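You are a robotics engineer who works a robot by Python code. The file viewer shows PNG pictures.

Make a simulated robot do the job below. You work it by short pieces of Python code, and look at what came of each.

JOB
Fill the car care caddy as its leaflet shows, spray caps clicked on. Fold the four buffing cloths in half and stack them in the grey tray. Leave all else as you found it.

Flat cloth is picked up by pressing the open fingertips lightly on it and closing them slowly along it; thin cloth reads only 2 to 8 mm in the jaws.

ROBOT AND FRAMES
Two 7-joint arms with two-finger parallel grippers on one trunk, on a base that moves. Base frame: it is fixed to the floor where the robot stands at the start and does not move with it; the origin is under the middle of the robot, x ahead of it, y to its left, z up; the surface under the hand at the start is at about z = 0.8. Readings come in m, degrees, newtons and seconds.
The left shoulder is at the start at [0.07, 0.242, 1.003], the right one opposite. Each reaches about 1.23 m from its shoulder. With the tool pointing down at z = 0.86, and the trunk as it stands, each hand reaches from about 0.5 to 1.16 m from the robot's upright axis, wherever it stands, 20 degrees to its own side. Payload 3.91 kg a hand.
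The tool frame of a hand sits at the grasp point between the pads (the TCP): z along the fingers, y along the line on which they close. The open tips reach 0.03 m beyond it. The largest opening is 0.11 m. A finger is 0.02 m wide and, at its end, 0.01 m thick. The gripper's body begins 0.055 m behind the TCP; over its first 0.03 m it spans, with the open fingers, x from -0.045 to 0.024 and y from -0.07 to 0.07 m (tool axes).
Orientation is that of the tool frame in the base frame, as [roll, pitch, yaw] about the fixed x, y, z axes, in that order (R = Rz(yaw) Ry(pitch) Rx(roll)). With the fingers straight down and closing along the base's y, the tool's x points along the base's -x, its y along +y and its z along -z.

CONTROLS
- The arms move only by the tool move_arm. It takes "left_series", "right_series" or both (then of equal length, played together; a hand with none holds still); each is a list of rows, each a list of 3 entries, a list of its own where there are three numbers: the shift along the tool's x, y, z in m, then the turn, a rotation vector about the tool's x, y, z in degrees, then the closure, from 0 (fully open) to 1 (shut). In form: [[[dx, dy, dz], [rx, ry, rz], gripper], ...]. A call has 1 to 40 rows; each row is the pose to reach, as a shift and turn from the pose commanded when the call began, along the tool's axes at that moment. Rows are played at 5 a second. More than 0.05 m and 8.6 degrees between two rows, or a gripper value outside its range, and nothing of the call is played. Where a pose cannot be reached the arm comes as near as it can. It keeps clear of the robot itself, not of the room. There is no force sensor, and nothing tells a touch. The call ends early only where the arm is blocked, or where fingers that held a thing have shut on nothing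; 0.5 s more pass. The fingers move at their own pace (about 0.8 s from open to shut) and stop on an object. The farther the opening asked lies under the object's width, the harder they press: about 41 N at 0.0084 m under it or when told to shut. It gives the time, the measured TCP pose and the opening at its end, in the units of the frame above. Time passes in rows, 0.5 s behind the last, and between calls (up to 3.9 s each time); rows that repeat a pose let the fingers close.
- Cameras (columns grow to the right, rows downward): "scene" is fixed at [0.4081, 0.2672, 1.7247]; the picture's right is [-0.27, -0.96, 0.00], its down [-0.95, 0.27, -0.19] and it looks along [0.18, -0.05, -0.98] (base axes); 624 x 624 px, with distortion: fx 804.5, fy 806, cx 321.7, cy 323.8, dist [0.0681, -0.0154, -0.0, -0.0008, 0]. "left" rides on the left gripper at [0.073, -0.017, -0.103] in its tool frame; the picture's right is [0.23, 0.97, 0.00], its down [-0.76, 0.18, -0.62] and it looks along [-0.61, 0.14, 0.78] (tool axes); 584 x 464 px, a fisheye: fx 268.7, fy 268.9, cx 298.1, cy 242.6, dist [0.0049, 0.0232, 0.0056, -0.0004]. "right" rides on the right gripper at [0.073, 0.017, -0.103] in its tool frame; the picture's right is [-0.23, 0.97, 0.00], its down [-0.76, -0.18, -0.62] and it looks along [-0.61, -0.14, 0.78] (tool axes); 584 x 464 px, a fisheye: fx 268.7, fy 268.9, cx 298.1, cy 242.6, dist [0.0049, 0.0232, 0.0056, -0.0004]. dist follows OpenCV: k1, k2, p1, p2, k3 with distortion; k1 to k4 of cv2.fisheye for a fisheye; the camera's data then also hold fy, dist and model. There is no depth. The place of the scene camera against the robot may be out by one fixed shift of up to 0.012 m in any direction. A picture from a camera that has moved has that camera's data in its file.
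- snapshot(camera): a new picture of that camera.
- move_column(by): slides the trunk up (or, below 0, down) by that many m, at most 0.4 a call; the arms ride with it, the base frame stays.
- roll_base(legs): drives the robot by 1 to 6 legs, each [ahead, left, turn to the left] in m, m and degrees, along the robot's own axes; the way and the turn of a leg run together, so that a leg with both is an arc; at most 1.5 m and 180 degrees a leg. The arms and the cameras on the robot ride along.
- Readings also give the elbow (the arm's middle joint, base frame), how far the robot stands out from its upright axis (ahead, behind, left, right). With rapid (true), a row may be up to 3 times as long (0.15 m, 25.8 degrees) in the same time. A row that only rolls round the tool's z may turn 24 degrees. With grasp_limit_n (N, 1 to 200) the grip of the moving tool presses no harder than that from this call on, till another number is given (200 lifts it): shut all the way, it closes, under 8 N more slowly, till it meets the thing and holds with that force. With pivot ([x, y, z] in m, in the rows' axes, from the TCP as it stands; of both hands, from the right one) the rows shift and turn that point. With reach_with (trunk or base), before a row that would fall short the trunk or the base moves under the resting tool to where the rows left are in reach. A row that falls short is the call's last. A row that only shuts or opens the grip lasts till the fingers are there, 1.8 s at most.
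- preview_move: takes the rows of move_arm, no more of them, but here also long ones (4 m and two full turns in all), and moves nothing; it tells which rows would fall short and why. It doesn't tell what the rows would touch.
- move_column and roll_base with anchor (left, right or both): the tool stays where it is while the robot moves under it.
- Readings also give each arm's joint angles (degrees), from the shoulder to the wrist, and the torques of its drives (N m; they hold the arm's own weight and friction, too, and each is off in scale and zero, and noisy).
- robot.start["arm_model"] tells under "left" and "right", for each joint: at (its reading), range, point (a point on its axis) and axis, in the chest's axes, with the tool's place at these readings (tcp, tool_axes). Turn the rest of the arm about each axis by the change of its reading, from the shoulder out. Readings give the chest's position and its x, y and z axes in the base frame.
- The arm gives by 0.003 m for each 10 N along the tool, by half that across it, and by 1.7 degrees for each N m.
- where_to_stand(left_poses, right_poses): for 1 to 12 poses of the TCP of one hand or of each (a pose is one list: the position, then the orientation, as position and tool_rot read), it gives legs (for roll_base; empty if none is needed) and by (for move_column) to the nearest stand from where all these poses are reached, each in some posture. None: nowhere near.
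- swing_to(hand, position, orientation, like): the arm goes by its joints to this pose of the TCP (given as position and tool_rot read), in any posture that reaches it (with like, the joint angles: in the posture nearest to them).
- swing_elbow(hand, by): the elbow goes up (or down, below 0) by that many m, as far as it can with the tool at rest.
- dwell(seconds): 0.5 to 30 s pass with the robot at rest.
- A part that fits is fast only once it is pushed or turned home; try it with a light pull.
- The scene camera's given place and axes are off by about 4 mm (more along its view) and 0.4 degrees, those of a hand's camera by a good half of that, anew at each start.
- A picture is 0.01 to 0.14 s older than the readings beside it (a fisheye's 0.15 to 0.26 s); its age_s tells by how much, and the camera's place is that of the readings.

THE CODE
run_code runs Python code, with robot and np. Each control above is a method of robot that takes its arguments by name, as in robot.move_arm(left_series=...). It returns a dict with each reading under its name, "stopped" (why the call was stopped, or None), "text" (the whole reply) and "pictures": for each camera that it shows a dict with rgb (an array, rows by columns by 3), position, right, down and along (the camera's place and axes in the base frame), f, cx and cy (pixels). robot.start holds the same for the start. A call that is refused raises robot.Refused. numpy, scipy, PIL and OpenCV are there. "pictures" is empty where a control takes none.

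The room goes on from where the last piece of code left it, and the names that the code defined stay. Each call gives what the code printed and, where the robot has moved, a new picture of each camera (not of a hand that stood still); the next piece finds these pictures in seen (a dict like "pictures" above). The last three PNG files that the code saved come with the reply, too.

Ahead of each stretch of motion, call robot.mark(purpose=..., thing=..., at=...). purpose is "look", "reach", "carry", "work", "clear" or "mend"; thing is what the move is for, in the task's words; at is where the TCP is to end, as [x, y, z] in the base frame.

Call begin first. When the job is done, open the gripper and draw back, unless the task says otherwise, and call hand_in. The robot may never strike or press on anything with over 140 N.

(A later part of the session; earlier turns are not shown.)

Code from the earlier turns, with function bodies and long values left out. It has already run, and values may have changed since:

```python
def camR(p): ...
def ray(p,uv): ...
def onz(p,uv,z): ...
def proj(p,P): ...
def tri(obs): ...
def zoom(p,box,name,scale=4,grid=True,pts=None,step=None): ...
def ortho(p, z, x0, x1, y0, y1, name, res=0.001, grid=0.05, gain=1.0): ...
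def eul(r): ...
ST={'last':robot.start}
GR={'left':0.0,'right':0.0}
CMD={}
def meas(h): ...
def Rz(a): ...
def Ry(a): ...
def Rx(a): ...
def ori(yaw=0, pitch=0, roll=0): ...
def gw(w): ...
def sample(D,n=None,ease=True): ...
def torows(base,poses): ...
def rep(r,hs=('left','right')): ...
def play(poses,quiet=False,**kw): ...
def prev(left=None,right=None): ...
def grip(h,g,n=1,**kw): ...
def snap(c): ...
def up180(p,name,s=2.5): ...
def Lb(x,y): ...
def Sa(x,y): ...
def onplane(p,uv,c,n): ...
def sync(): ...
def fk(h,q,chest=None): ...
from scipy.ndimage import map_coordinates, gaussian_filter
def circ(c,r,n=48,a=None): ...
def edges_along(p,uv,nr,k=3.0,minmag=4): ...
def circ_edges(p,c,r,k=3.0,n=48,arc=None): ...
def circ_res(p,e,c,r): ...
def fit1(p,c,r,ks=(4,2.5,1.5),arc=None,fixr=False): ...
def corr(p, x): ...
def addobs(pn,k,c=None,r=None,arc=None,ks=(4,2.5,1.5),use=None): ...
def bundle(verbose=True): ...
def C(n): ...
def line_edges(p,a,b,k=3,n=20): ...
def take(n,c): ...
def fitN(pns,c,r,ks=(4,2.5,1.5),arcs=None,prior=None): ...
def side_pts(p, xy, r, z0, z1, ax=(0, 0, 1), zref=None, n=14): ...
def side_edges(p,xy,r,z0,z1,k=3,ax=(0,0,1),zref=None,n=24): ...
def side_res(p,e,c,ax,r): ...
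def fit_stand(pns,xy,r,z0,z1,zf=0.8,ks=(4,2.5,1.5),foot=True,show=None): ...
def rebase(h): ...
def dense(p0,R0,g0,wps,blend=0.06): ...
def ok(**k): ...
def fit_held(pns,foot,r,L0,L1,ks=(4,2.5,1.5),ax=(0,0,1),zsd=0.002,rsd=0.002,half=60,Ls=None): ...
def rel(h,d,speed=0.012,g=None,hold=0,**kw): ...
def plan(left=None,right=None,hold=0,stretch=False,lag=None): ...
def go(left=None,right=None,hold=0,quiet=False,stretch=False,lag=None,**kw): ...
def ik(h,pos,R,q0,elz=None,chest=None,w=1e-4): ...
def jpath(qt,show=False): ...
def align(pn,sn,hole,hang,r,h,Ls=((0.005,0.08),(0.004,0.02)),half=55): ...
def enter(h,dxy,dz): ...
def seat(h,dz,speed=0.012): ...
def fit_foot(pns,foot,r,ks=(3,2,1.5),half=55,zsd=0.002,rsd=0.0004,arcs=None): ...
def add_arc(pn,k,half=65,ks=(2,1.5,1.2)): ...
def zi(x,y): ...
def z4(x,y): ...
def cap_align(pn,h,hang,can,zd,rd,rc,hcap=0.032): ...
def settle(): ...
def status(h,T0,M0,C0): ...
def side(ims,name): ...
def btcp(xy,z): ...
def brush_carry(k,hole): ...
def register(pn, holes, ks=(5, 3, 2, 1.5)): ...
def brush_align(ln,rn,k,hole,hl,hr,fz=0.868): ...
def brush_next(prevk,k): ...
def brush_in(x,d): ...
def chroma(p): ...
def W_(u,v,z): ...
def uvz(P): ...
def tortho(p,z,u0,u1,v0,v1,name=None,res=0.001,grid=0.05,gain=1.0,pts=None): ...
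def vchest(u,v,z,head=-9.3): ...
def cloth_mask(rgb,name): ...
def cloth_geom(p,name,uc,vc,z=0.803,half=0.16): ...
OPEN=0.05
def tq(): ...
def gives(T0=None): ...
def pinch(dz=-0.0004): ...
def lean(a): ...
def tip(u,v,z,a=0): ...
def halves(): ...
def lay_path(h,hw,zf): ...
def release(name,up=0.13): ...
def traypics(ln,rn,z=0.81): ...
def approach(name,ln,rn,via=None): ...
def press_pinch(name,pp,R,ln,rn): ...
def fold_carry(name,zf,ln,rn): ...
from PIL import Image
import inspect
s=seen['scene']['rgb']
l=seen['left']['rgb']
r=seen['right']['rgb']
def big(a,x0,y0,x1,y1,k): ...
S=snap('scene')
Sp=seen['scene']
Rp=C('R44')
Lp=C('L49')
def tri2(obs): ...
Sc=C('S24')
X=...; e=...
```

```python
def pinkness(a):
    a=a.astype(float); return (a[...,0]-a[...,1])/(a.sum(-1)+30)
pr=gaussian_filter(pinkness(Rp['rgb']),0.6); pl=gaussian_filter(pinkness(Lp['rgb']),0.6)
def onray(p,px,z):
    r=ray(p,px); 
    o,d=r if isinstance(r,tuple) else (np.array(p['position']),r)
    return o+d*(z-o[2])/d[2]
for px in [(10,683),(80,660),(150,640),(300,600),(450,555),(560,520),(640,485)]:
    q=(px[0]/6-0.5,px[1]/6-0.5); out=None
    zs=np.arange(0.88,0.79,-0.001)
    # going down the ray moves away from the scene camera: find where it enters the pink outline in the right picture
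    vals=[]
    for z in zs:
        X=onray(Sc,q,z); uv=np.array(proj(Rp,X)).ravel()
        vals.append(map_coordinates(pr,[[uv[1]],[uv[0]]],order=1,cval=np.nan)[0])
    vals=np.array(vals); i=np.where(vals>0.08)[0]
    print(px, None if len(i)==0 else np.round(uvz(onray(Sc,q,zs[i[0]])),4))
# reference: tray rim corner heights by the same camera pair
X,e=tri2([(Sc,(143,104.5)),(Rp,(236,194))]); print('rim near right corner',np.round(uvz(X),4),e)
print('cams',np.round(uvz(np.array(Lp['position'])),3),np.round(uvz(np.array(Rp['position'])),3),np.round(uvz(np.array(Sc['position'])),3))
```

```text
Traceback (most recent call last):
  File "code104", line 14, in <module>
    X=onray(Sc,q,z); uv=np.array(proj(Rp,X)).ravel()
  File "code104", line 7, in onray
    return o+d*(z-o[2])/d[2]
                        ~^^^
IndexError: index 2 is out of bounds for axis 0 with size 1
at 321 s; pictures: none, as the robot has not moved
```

```python
r_=ray(Sc,(10,10)); print(type(r_), np.shape(r_))
def onray(p,px,z):
    d=np.array(ray(p,px)).ravel(); o=np.array(p['position'])
    return o+d*(z-o[2])/d[2]
def tri2(obs):
    A=np.zeros((3,3)); b=np.zeros(3); rs=[]
    for p,px in obs:
        d=np.array(ray(p,px)).ravel(); o=np.array(p['position'])
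        d=d/np.linalg.norm(d); M=np.eye(3)-np.outer(d,d); A+=M; b+=M@o; rs.append((o,M))
    X=np.linalg.solve(A,b); return X,[round(float(np.linalg.norm(M@(X-o)))*1000,1) for o,M in rs]
for px in [(10,683),(80,660),(150,640),(300,600),(450,555),(560,520),(640,485)]:
    q=(px[0]/6-0.5,px[1]/6-0.5)
    zs=np.arange(0.88,0.79,-0.001); vals=[]
    for z in zs:
        X=onray(Sc,q,z); uv=np.array(proj(Rp,X)).ravel()
        vals.append(map_coordinates(pr,[[uv[1]],[uv[0]]],order=1,cval=np.nan)[0])
    vals=np.array(vals); i=np.where(vals>0.08)[0]
    print(px, None if len(i)==0 else np.round(uvz(onray(Sc,q,zs[i[0]])),4))
X,e=tri2([(Sc,(143,104.5)),(Rp,(236,194))]); print('rim near right corner',np.round(uvz(X),4),e)
print('cams',np.round(uvz(np.array(Lp['position'])),3),np.round(uvz(np.array(Rp['position'])),3),np.round(uvz(np.array(Sc['position'])),3))
```

```text
<class 'numpy.ndarray'> (1, 3)
(10, 683) [0.8259 0.6587 0.828 ]
(80, 660) [0.8283 0.6441 0.83  ]
(150, 640) [0.8301 0.6297 0.832 ]
(300, 600) [0.8323 0.5982 0.838 ]
(450, 555) [0.8361 0.5672 0.843 ]
(560, 520) [0.8401 0.5449 0.845 ]
(640, 485) [0.8436 0.528  0.849 ]
rim near right corner [0.8042 0.488  0.856 ] [2.0, 2.0]
cams [0.875 0.853 1.134] [0.906 0.614 1.132] [0.359 0.328 1.736]
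at 321 s; pictures: none, as the robot has not moved
```

```python
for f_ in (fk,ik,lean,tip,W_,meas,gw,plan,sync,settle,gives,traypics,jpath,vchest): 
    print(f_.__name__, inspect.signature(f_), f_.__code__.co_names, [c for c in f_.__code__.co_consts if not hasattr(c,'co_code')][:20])
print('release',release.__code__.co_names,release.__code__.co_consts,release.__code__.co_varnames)
print(CMD)
print(robot.start['arm_model']['right'])
```

```text
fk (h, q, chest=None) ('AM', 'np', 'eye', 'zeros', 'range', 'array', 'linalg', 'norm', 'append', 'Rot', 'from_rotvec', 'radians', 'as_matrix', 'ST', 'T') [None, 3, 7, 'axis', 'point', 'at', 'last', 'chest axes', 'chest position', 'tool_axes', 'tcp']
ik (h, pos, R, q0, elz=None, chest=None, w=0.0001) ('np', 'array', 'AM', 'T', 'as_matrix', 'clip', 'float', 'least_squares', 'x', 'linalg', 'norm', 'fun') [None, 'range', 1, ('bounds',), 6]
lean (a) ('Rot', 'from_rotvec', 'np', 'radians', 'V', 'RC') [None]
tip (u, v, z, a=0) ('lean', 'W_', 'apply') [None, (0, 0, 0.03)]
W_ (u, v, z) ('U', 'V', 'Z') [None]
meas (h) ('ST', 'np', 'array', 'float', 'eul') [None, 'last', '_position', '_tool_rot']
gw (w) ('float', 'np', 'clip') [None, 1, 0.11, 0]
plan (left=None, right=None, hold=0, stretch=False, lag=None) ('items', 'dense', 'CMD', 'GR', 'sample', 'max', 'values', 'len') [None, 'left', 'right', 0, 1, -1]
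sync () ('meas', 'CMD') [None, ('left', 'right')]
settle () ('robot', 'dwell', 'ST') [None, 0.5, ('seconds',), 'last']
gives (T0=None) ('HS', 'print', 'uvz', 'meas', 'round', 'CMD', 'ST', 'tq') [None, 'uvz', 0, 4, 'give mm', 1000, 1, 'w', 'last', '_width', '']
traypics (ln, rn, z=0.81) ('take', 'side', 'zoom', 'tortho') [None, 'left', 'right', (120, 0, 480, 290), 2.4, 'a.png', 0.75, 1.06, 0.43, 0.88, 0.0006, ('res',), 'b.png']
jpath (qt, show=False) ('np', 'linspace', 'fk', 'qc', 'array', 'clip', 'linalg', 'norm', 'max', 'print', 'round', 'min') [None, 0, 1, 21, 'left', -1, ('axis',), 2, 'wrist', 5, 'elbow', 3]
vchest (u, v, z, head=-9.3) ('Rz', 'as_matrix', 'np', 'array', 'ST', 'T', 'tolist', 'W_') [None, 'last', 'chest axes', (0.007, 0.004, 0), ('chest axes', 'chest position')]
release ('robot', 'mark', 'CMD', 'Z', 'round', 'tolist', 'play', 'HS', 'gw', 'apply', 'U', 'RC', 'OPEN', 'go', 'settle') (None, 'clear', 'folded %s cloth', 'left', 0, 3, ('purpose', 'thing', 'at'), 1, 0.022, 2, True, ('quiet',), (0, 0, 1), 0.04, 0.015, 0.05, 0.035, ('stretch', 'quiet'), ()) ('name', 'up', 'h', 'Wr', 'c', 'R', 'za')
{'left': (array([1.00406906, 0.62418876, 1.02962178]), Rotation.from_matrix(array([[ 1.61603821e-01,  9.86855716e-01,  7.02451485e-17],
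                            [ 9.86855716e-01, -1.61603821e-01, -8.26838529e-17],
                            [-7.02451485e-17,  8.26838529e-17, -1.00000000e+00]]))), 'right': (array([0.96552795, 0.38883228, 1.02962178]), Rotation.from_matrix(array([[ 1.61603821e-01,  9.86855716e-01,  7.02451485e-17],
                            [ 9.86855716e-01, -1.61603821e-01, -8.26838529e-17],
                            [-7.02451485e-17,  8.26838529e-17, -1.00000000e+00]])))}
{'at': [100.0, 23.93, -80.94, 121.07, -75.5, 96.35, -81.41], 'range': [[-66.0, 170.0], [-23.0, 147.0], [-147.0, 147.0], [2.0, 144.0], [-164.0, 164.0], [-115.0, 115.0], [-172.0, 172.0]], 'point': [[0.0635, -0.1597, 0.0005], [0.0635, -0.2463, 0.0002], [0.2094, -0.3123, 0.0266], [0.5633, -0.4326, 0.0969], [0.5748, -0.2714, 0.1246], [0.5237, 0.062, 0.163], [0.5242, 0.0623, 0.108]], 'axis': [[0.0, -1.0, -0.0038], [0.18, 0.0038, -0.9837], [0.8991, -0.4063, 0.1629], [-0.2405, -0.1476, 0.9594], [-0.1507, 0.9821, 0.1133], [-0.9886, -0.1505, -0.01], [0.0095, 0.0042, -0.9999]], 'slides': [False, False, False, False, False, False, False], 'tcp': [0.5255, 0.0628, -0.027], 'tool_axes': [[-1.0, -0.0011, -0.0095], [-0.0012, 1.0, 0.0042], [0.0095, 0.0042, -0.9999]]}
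at 321 s; pictures: none, as the robot has not moved
```

```python
import dis
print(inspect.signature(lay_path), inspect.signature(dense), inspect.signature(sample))
print(tip(0.864,0.54,0.821,30))
dis.dis(release)
dis.dis(dense)
print(GR, OPEN)
```

```text
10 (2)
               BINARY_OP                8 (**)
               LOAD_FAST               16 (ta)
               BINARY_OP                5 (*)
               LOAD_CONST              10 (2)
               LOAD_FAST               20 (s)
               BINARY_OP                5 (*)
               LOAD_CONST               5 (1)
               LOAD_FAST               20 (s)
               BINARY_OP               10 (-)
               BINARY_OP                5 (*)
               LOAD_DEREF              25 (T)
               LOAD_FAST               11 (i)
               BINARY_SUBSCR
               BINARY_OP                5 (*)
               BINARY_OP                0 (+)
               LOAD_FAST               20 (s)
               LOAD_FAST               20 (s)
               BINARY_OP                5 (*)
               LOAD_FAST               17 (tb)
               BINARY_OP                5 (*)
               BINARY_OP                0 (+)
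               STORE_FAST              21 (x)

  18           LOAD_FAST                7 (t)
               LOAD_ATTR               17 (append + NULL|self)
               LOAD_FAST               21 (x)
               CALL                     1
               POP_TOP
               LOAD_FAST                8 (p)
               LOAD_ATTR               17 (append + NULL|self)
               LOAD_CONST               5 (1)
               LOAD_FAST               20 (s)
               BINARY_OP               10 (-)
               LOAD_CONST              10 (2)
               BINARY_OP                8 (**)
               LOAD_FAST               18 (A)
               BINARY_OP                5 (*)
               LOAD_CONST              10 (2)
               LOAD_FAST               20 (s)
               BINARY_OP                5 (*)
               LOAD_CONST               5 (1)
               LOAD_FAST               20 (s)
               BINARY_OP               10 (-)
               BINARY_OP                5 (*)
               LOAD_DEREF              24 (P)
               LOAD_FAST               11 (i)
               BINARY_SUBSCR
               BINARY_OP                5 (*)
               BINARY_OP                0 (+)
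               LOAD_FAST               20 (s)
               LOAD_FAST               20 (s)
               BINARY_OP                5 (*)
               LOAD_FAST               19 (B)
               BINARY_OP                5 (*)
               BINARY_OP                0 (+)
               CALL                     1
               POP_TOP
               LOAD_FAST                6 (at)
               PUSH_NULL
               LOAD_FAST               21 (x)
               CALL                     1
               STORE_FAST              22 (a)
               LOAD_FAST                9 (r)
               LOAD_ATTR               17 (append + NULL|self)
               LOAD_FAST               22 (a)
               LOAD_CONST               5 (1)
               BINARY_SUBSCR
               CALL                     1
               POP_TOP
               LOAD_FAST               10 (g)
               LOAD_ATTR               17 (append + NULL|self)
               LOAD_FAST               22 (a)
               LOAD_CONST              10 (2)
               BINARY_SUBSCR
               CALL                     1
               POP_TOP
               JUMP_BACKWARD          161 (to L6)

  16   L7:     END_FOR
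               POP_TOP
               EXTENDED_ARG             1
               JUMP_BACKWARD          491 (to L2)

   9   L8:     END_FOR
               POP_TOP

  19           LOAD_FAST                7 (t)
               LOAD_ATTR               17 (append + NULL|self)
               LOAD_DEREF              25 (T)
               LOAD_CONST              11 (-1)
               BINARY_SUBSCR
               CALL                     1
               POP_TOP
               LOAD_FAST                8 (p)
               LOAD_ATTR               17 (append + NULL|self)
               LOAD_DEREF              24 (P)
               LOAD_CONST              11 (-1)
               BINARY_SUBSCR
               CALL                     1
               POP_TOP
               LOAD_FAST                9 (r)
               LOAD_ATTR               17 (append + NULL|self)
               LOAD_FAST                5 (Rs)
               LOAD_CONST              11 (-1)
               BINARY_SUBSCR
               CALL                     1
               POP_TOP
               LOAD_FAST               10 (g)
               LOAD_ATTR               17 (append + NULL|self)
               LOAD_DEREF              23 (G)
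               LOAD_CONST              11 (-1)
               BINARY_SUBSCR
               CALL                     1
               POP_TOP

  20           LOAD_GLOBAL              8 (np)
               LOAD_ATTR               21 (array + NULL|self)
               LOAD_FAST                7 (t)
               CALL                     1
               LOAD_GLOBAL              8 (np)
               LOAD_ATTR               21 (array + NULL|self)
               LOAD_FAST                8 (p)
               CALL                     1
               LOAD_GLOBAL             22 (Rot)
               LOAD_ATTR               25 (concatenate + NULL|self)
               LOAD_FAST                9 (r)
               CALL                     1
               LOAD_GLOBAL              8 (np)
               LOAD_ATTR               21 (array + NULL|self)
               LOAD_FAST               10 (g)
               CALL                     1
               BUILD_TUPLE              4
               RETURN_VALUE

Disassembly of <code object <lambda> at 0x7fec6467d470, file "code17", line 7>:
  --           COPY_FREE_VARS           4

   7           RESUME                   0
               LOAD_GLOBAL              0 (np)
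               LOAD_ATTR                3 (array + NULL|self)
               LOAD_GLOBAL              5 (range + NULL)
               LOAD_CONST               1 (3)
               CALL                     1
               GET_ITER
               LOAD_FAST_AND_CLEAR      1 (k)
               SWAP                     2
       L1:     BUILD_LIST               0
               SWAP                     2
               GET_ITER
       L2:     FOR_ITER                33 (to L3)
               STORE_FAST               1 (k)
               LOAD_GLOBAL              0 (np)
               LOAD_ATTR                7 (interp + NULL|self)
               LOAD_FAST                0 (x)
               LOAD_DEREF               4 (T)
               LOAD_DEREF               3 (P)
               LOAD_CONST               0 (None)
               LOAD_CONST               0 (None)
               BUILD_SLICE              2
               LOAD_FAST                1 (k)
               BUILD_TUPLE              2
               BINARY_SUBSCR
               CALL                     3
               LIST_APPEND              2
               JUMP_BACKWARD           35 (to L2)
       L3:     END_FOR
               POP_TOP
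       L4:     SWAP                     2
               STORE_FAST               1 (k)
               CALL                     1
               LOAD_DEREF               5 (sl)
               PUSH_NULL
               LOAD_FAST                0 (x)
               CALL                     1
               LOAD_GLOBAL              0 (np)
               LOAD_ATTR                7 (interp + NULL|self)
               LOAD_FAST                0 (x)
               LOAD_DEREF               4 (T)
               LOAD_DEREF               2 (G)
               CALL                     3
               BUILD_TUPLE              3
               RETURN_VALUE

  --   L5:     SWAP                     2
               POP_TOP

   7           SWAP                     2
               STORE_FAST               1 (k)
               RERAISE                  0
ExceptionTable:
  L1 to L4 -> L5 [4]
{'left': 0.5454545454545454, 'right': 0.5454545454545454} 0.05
at 321 s; pictures: none, as the robot has not moved
```

```python
VV={h:uvz(CMD[h][0])[1] for h in ('left','right')}; print(VV)
def tp(u,v,z,a):
    R=lean(a); return W_(u,v,z)-R.apply([0,0,0.03]),R
p_,R_=tp(0.875,0.54,0.839,30); print('check lay TCP',np.round(uvz(p_),4))
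def rows_of(h,seq):
    p0,R0=CMD[h]; out=[]
    for (u,z,a,g) in seq:
        p,R=tp(u,VV[h],z,a)
        out.append([R0.inv().apply(p-p0).tolist(),np.degrees((R0.inv()*R).as_rotvec()).tolist(),float(g)])
    return out
g0=GR['left']
# tip u, tip z, lean, closure
down=[(0.888,0.985,3,0.68),(0.882,0.958,10,0.84),(0.875,0.928,17.5,1),(0.869,0.899,24.5,1),(0.865,0.875,29,1),(0.864,0.857,30,1),(0.864,0.843,30,1),(0.864,0.832,30,1),(0.864,0.825,30,1),(0.864,0.821,30,1)]
rw={h:rows_of(h,down) for h in VV}
pv=robot.preview_move(left_series=rw['left'],right_series=rw['right']); print(pv['text'][:400])
print([k for k in ST['last'] if k!='pictures'])
q=np.array(ST['last']['right_joints']) if 'right_joints' in ST['last'] else None
print(q); 
if q is not None: print(fk('right',q))
```

```text
{'left': np.float64(0.7782456393332687), 'right': np.float64(0.5397543606667313)}
check lay TCP [0.86  0.54  0.865]
every row is in reach
['stopped', 'text', 'time_s', 'left_position', 'left_tool_rot', 'left_width', 'left_joint angles', 'left_joint torques', 'left_elbow', 'right_position', 'right_tool_rot', 'right_width', 'right_joint angles', 'right_joint torques', 'right_elbow', 'trunk travel left (down, up)', 'robot x, y, heading', 'stands out', 'chest position', 'chest axes']
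None
at 321 s; pictures: scene
```

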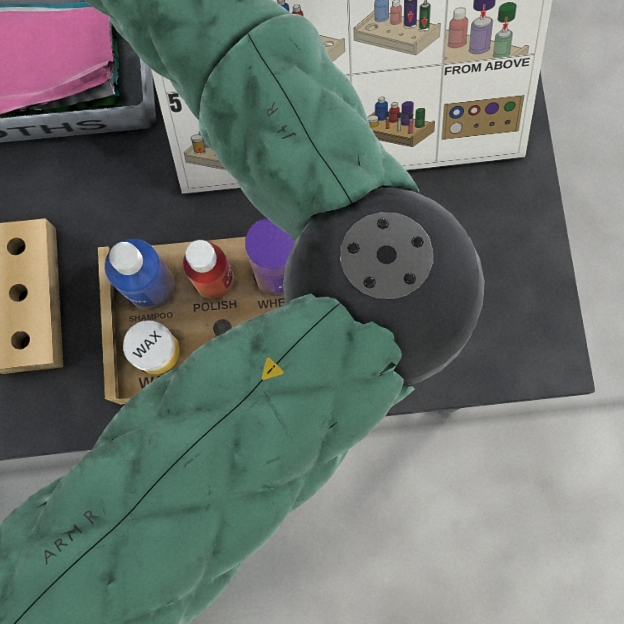

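```python
q=np.array(ST['last']['right_joint angles']); print(q, np.round(uvz(np.array(ST['last']['right_elbow'])),3))
o=fk('right',q); print([np.shape(x) if not hasattr(x,'as_matrix') else 'rot' for x in o])
qq=q.copy()
corner=W_(0.865,0.458,1.064)
def segd(a,b,c):
    t=np.clip((c-a)@(b-a)/((b-a)@(b-a)),0,1); return np.linalg.norm(a+t*(b-a)-c)
for (u,z,a,g) in down:
    p,R=tp(u,VV['right'],z,a)
    r_=ik('right',p,R,qq); qq=np.array(r_[0])
    J=[x for x in fk('right',qq) if not hasattr(x,'as_matrix') and np.ndim(x)==2 and len(x)>=7][0]
    el,wr=J[3],J[5]
    print(a,'elbow',np.round(uvz(el),3),'wrist',np.round(uvz(wr),3),'corner to forearm/hand axis',round(segd(el,wr,corner),3),round(segd(wr,p,corner),3))
```

```text
[ 86.4  55.8 -92.4  91.8 -92.6  84.2 -54.3] [0.451 0.286 1.279]
[(3,), (3, 3), (7, 3)]
3 elbow [0.45  0.27  1.267] wrist [0.871 0.536 1.212] corner to forearm/hand axis 0.164 0.083
10 elbow [0.429 0.257 1.256] wrist [0.838 0.536 1.182] corner to forearm/hand axis 0.144 0.08
17.5 elbow [0.408 0.245 1.244] wrist [0.803 0.536 1.145] corner to forearm/hand axis 0.128 0.086
24.5 elbow [0.391 0.236 1.23 ] wrist [0.772 0.536 1.106] corner to forearm/hand axis 0.128 0.103
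29 elbow [0.381 0.233 1.219] wrist [0.753 0.536 1.075] corner to forearm/hand axis 0.137 0.122
30 elbow [0.381 0.234 1.212] wrist [0.748 0.536 1.055] corner to forearm/hand axis 0.14 0.132
30 elbow [0.383 0.236 1.206] wrist [0.748 0.536 1.041] corner to forearm/hand axis 0.142 0.137
30 elbow [0.385 0.238 1.202] wrist [0.748 0.536 1.03 ] corner to forearm/hand axis 0.144 0.142
30 elbow [0.386 0.239 1.199] wrist [0.748 0.536 1.023] corner to forearm/hand axis 0.146 0.145
30 elbow [0.387 0.24  1.198] wrist [0.748 0.536 1.019] corner to forearm/hand axis 0.147 0.146
at 321 s; pictures: none, as the robot has not moved
```

```python
endL=tp(0.864,VV['left'],0.821,30)
robot.mark(purpose='work',thing='stack of folded cloths',at=np.round(endL[0],3).tolist())
r=robot.move_arm(left_series=rw['left'],right_series=rw['right']); ST['last']=r; print(r['stopped'])
for h in VV: CMD[h]=tp(0.864,VV[h],0.821,30); GR[h]=1.0
gives(); traypics('L50','R45',0.815)
```

```text
None
left uvz [0.8484 0.779  0.8477] give mm [-0.6  0.8  0.7] w 0.0 
right uvz [0.8496 0.5406 0.8474] give mm [0.6 0.9 0.4] w 0.0008
at 324 s; pictures: scene, right, left, a.png, b.png
```

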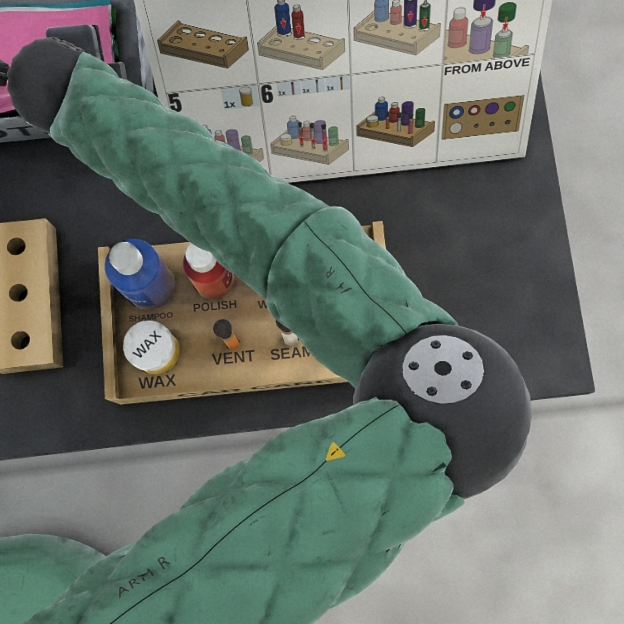

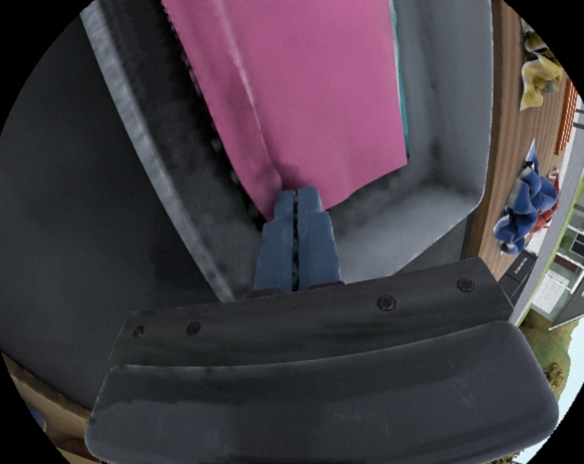

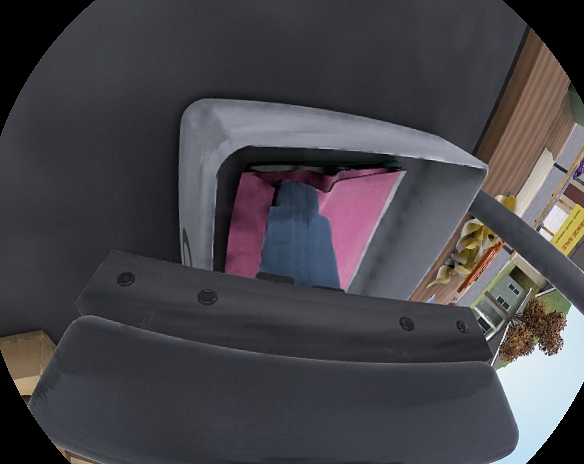

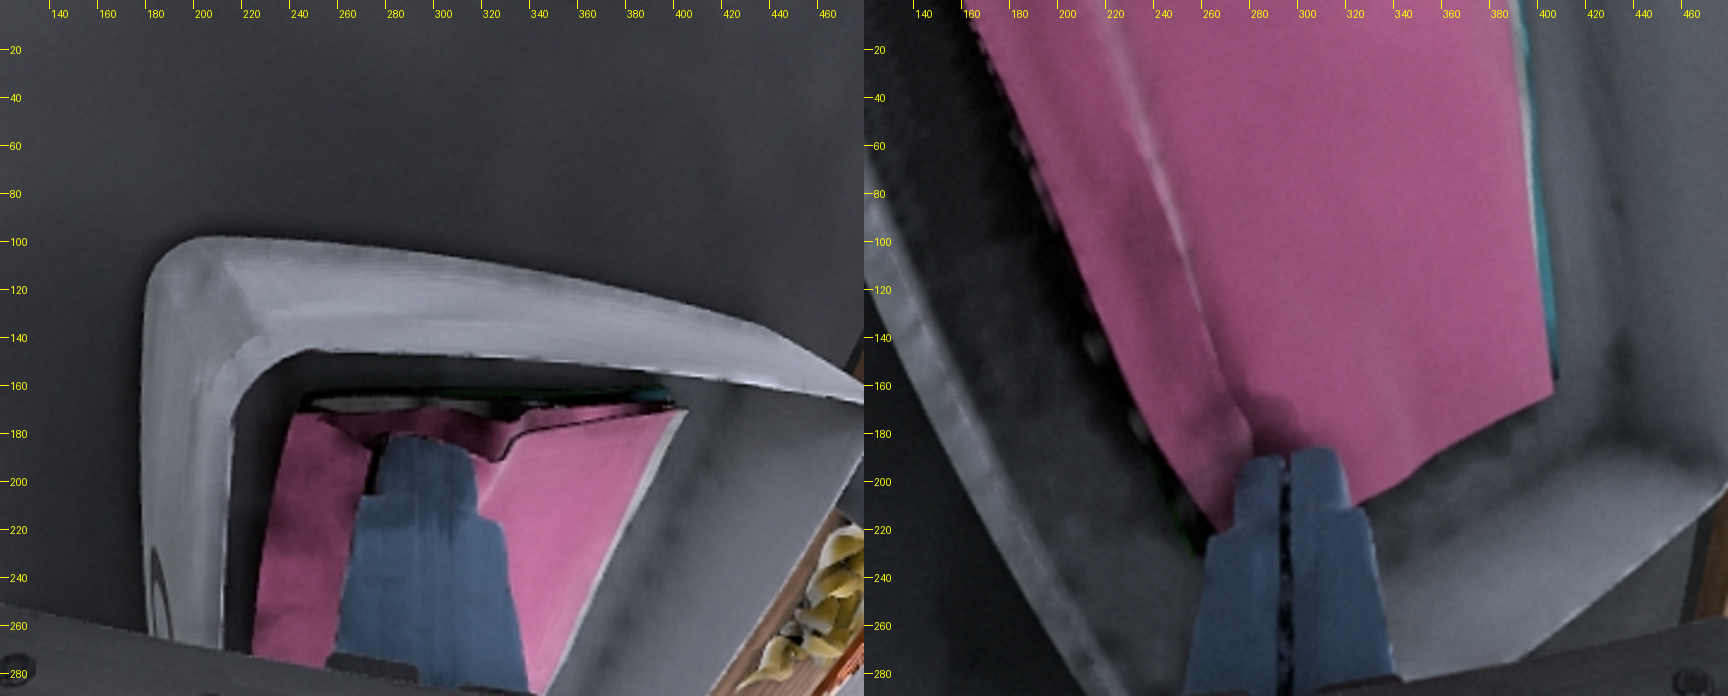

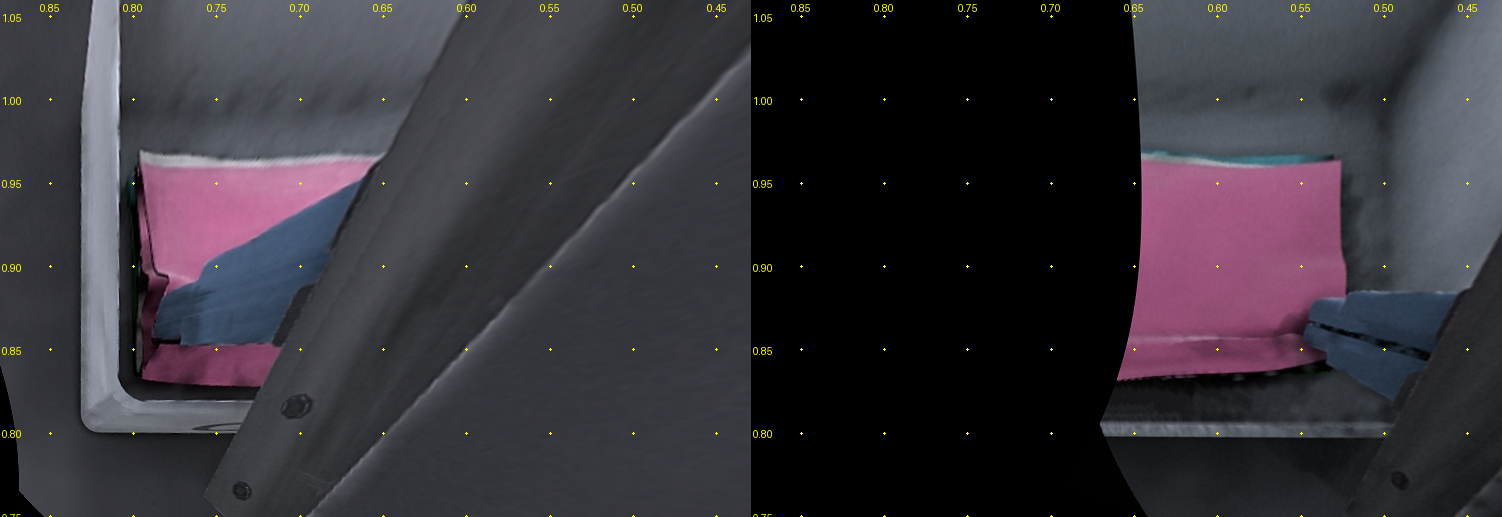

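```python
up=[(0.864,0.832,30,1),(0.864,0.853,30,1),(0.865,0.880,28.5,1),(0.869,0.912,23.5,0.85),(0.875,0.947,16.5,0.6),(0.882,0.985,9.5,0.35),(0.887,1.02,3.5,0.1),(0.89,1.042,0.5,0),(0.89,1.05,0,0)]
rw={h:rows_of(h,up) for h in VV}
pv=robot.preview_move(left_series=rw['left'],right_series=rw['right']); print(pv['text'][:200])
robot.mark(purpose='clear',thing='stack of folded cloths',at=np.round(tp(0.89,VV['left'],1.05,0)[0],3).tolist())
r=robot.move_arm(left_series=rw['left'],right_series=rw['right']); ST['last']=r; print(r['stopped'])
for h in VV: CMD[h]=tp(0.89,VV[h],1.05,0); GR[h]=0.0
gives(); traypics('L51','R46',0.815)
take('S25','scene'); big(C('S25')['rgb'],0,0,170,150,6).save('c.png')
```

```text
every row is in reach
None
left uvz [0.8895 0.7782 1.0807] give mm [-0.5 -0.1  0.7] w 0.11 
right uvz [0.8899 0.5392 1.08  ] give mm [-0.1 -0.6  0. ] w 0.11
at 326 s; pictures: scene, right, left, a.png, b.png, c.png
```

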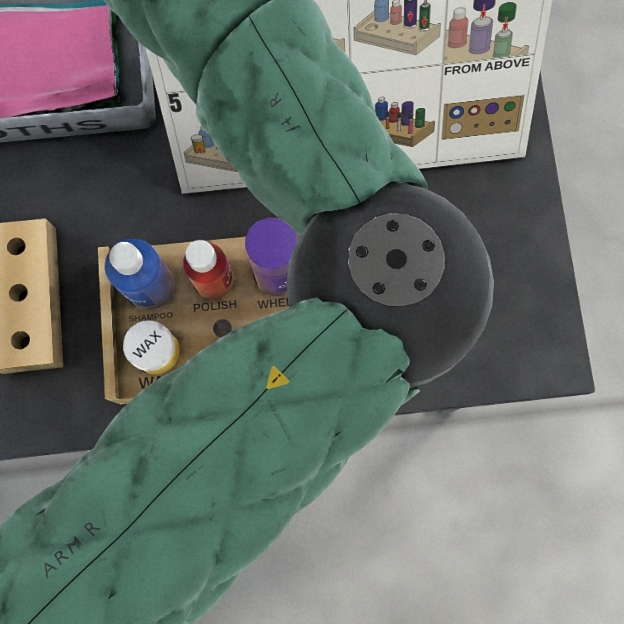

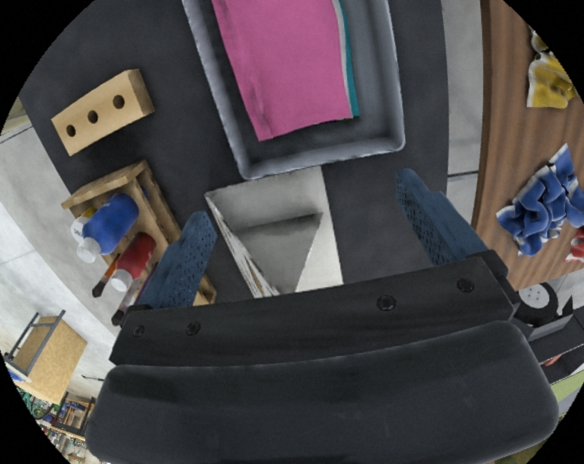

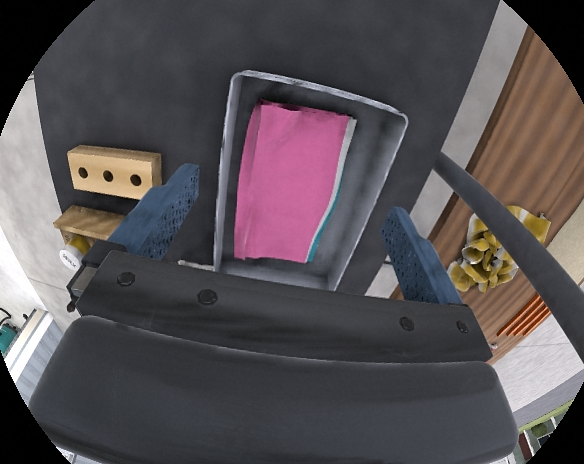

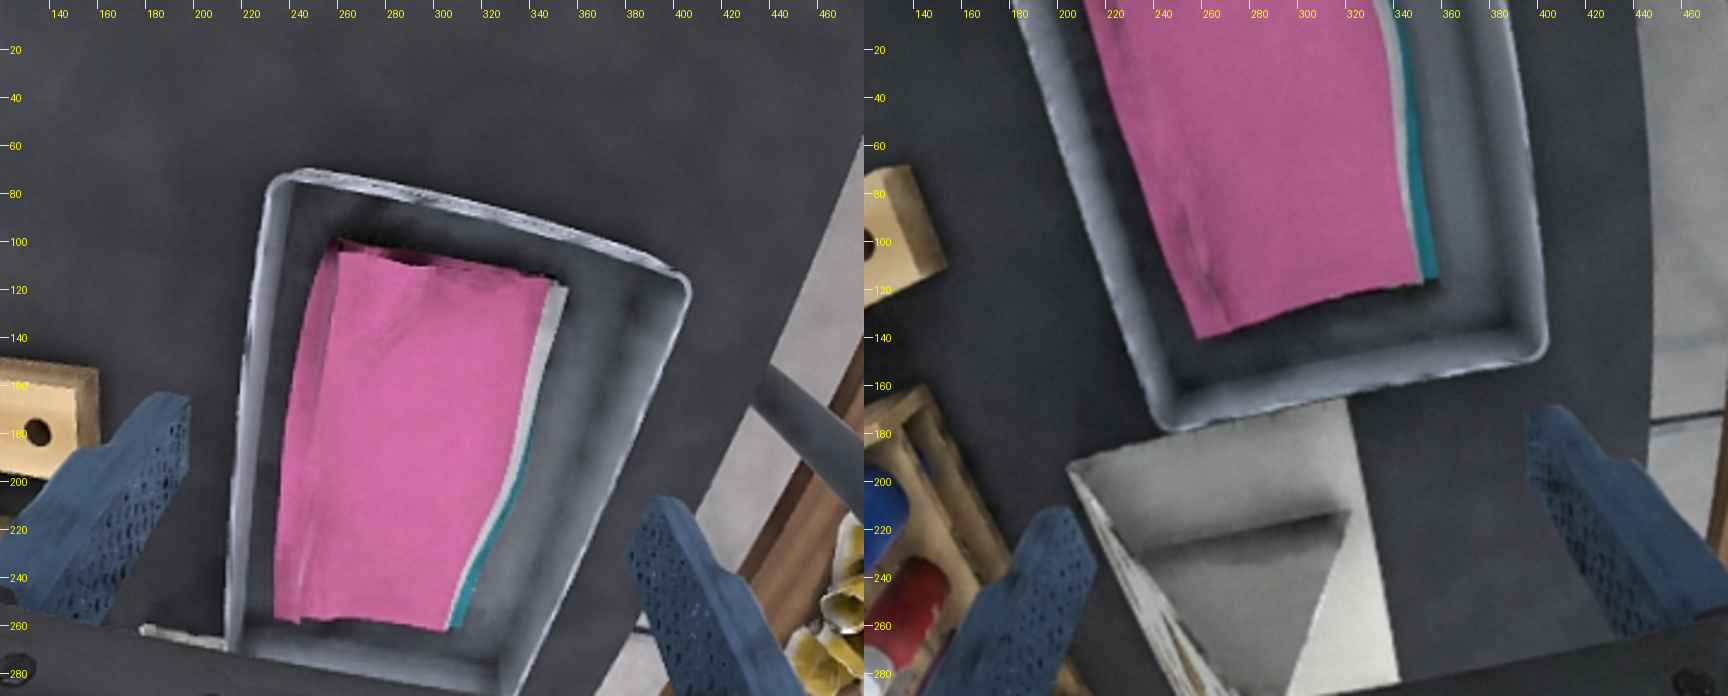

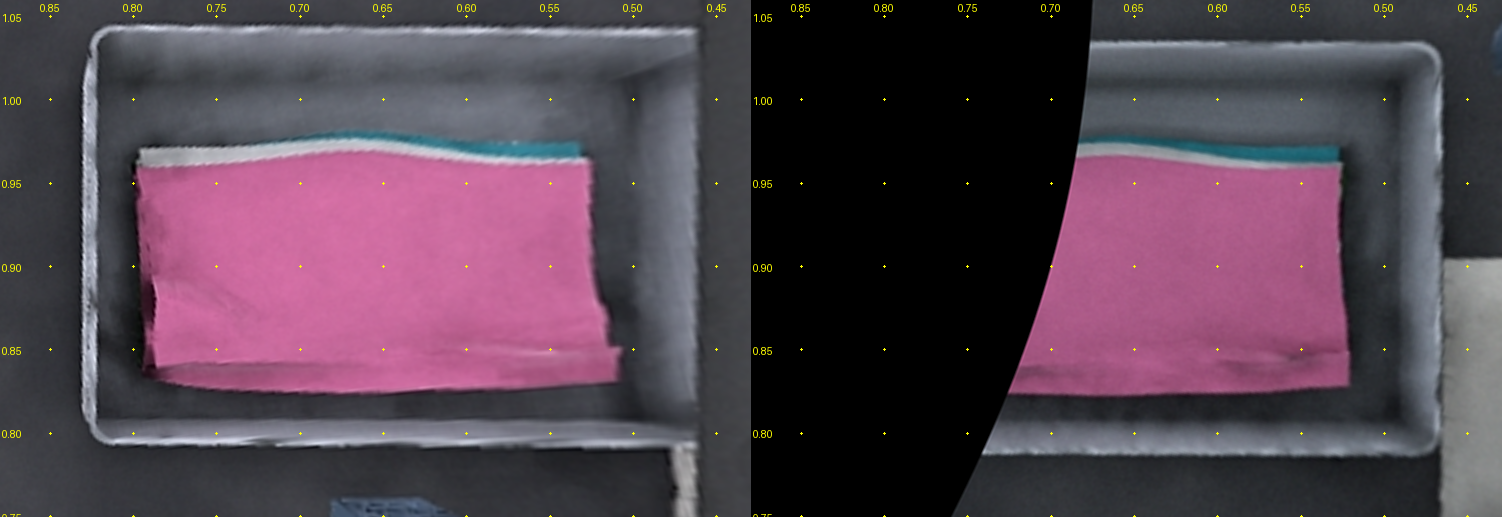

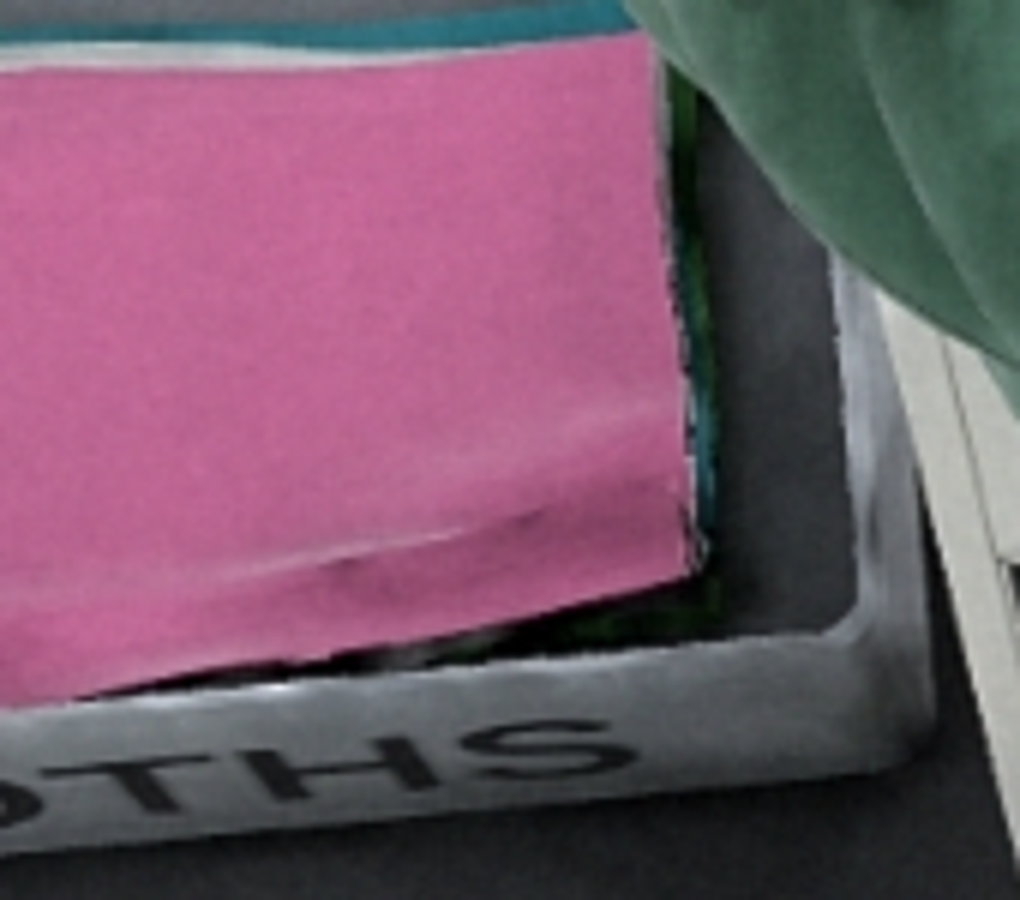

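```python
Sc=C('S25'); Rp=C('R46'); Lp=C('L51')
for nm,obs in {'pink fold corner (scene+right)':[(Sc,(114.5,95)),(Rp,(259,140.5))],'pink fold corner (left+right)':[(Lp,(234,256.5)),(Rp,(259,140.5))],
               'pink free corner':[(Lp,(305,262)),(Rp,(351,117))]}.items():
    X,e=tri2(obs); print(nm,np.round(uvz(X),4),e)
big(Sc['rgb'],80,200,420,420,3).save('a.png')
big(Rp['rgb'],40,140,230,340,5).save('b.png')
```

```text
pink fold corner (scene+right) [0.8334 0.5247 0.8303] [1.2, 1.2]
pink fold corner (left+right) [0.8336 0.5262 0.832 ] [0.4, 0.4]
pink free corner [0.9624 0.5266 0.8138] [1.6, 1.6]
at 326 s; pictures: a.png, b.png
```

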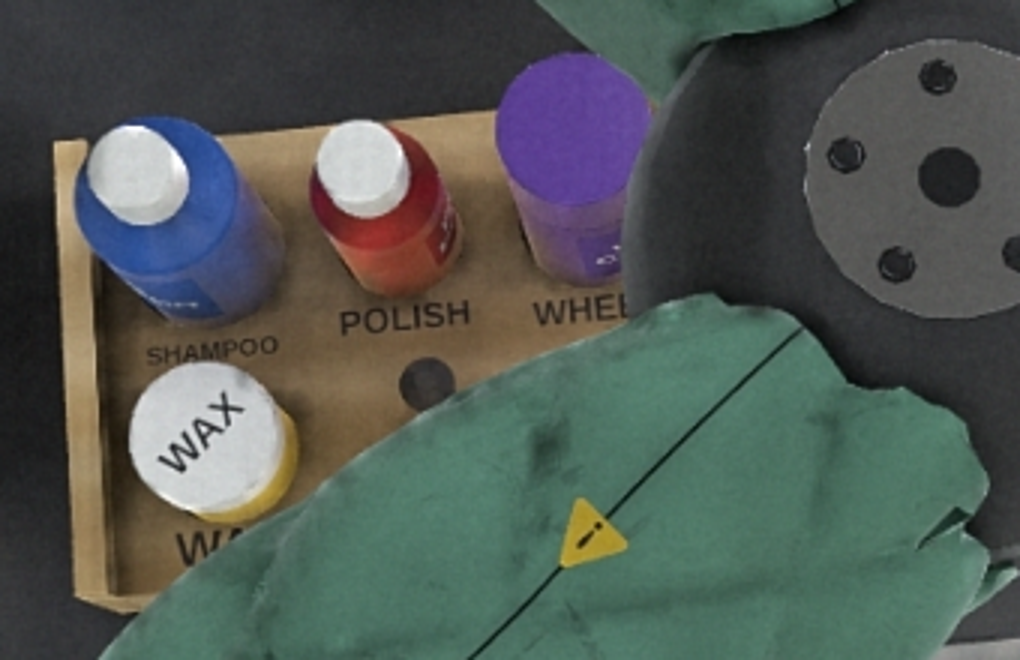

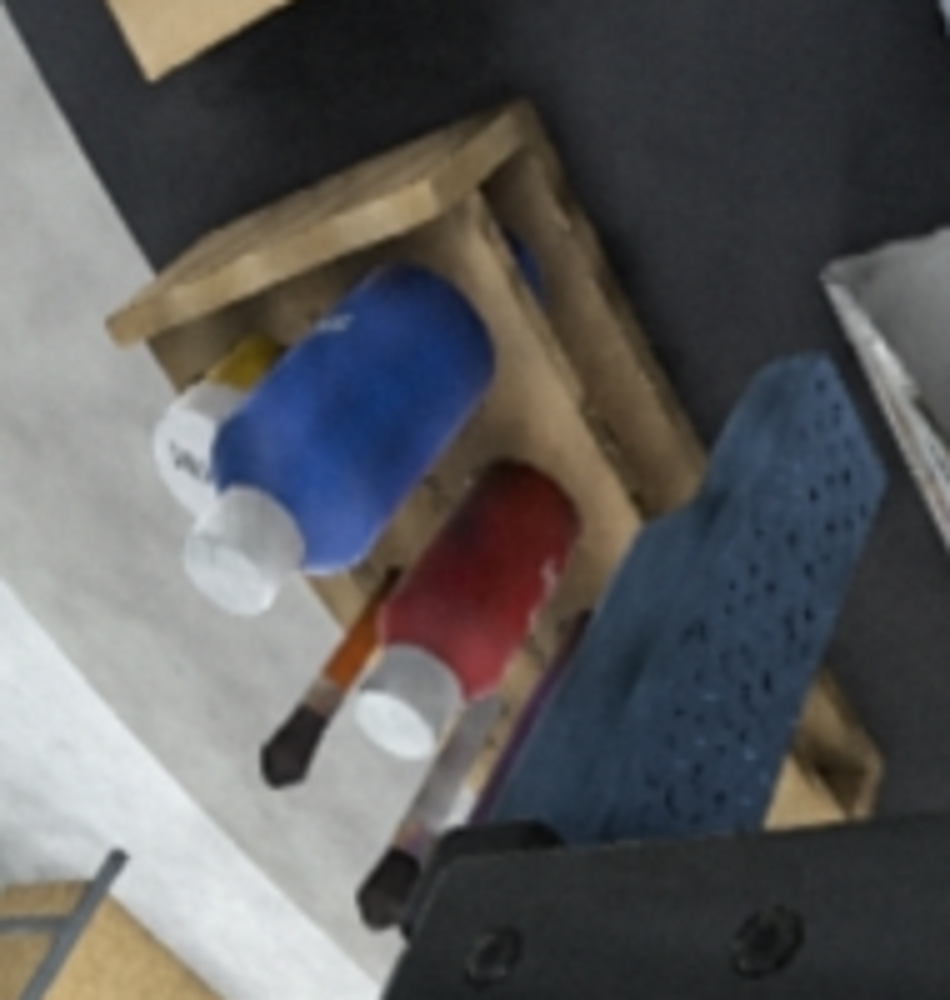

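Request:
hand_in()

```text
Handed in.
```

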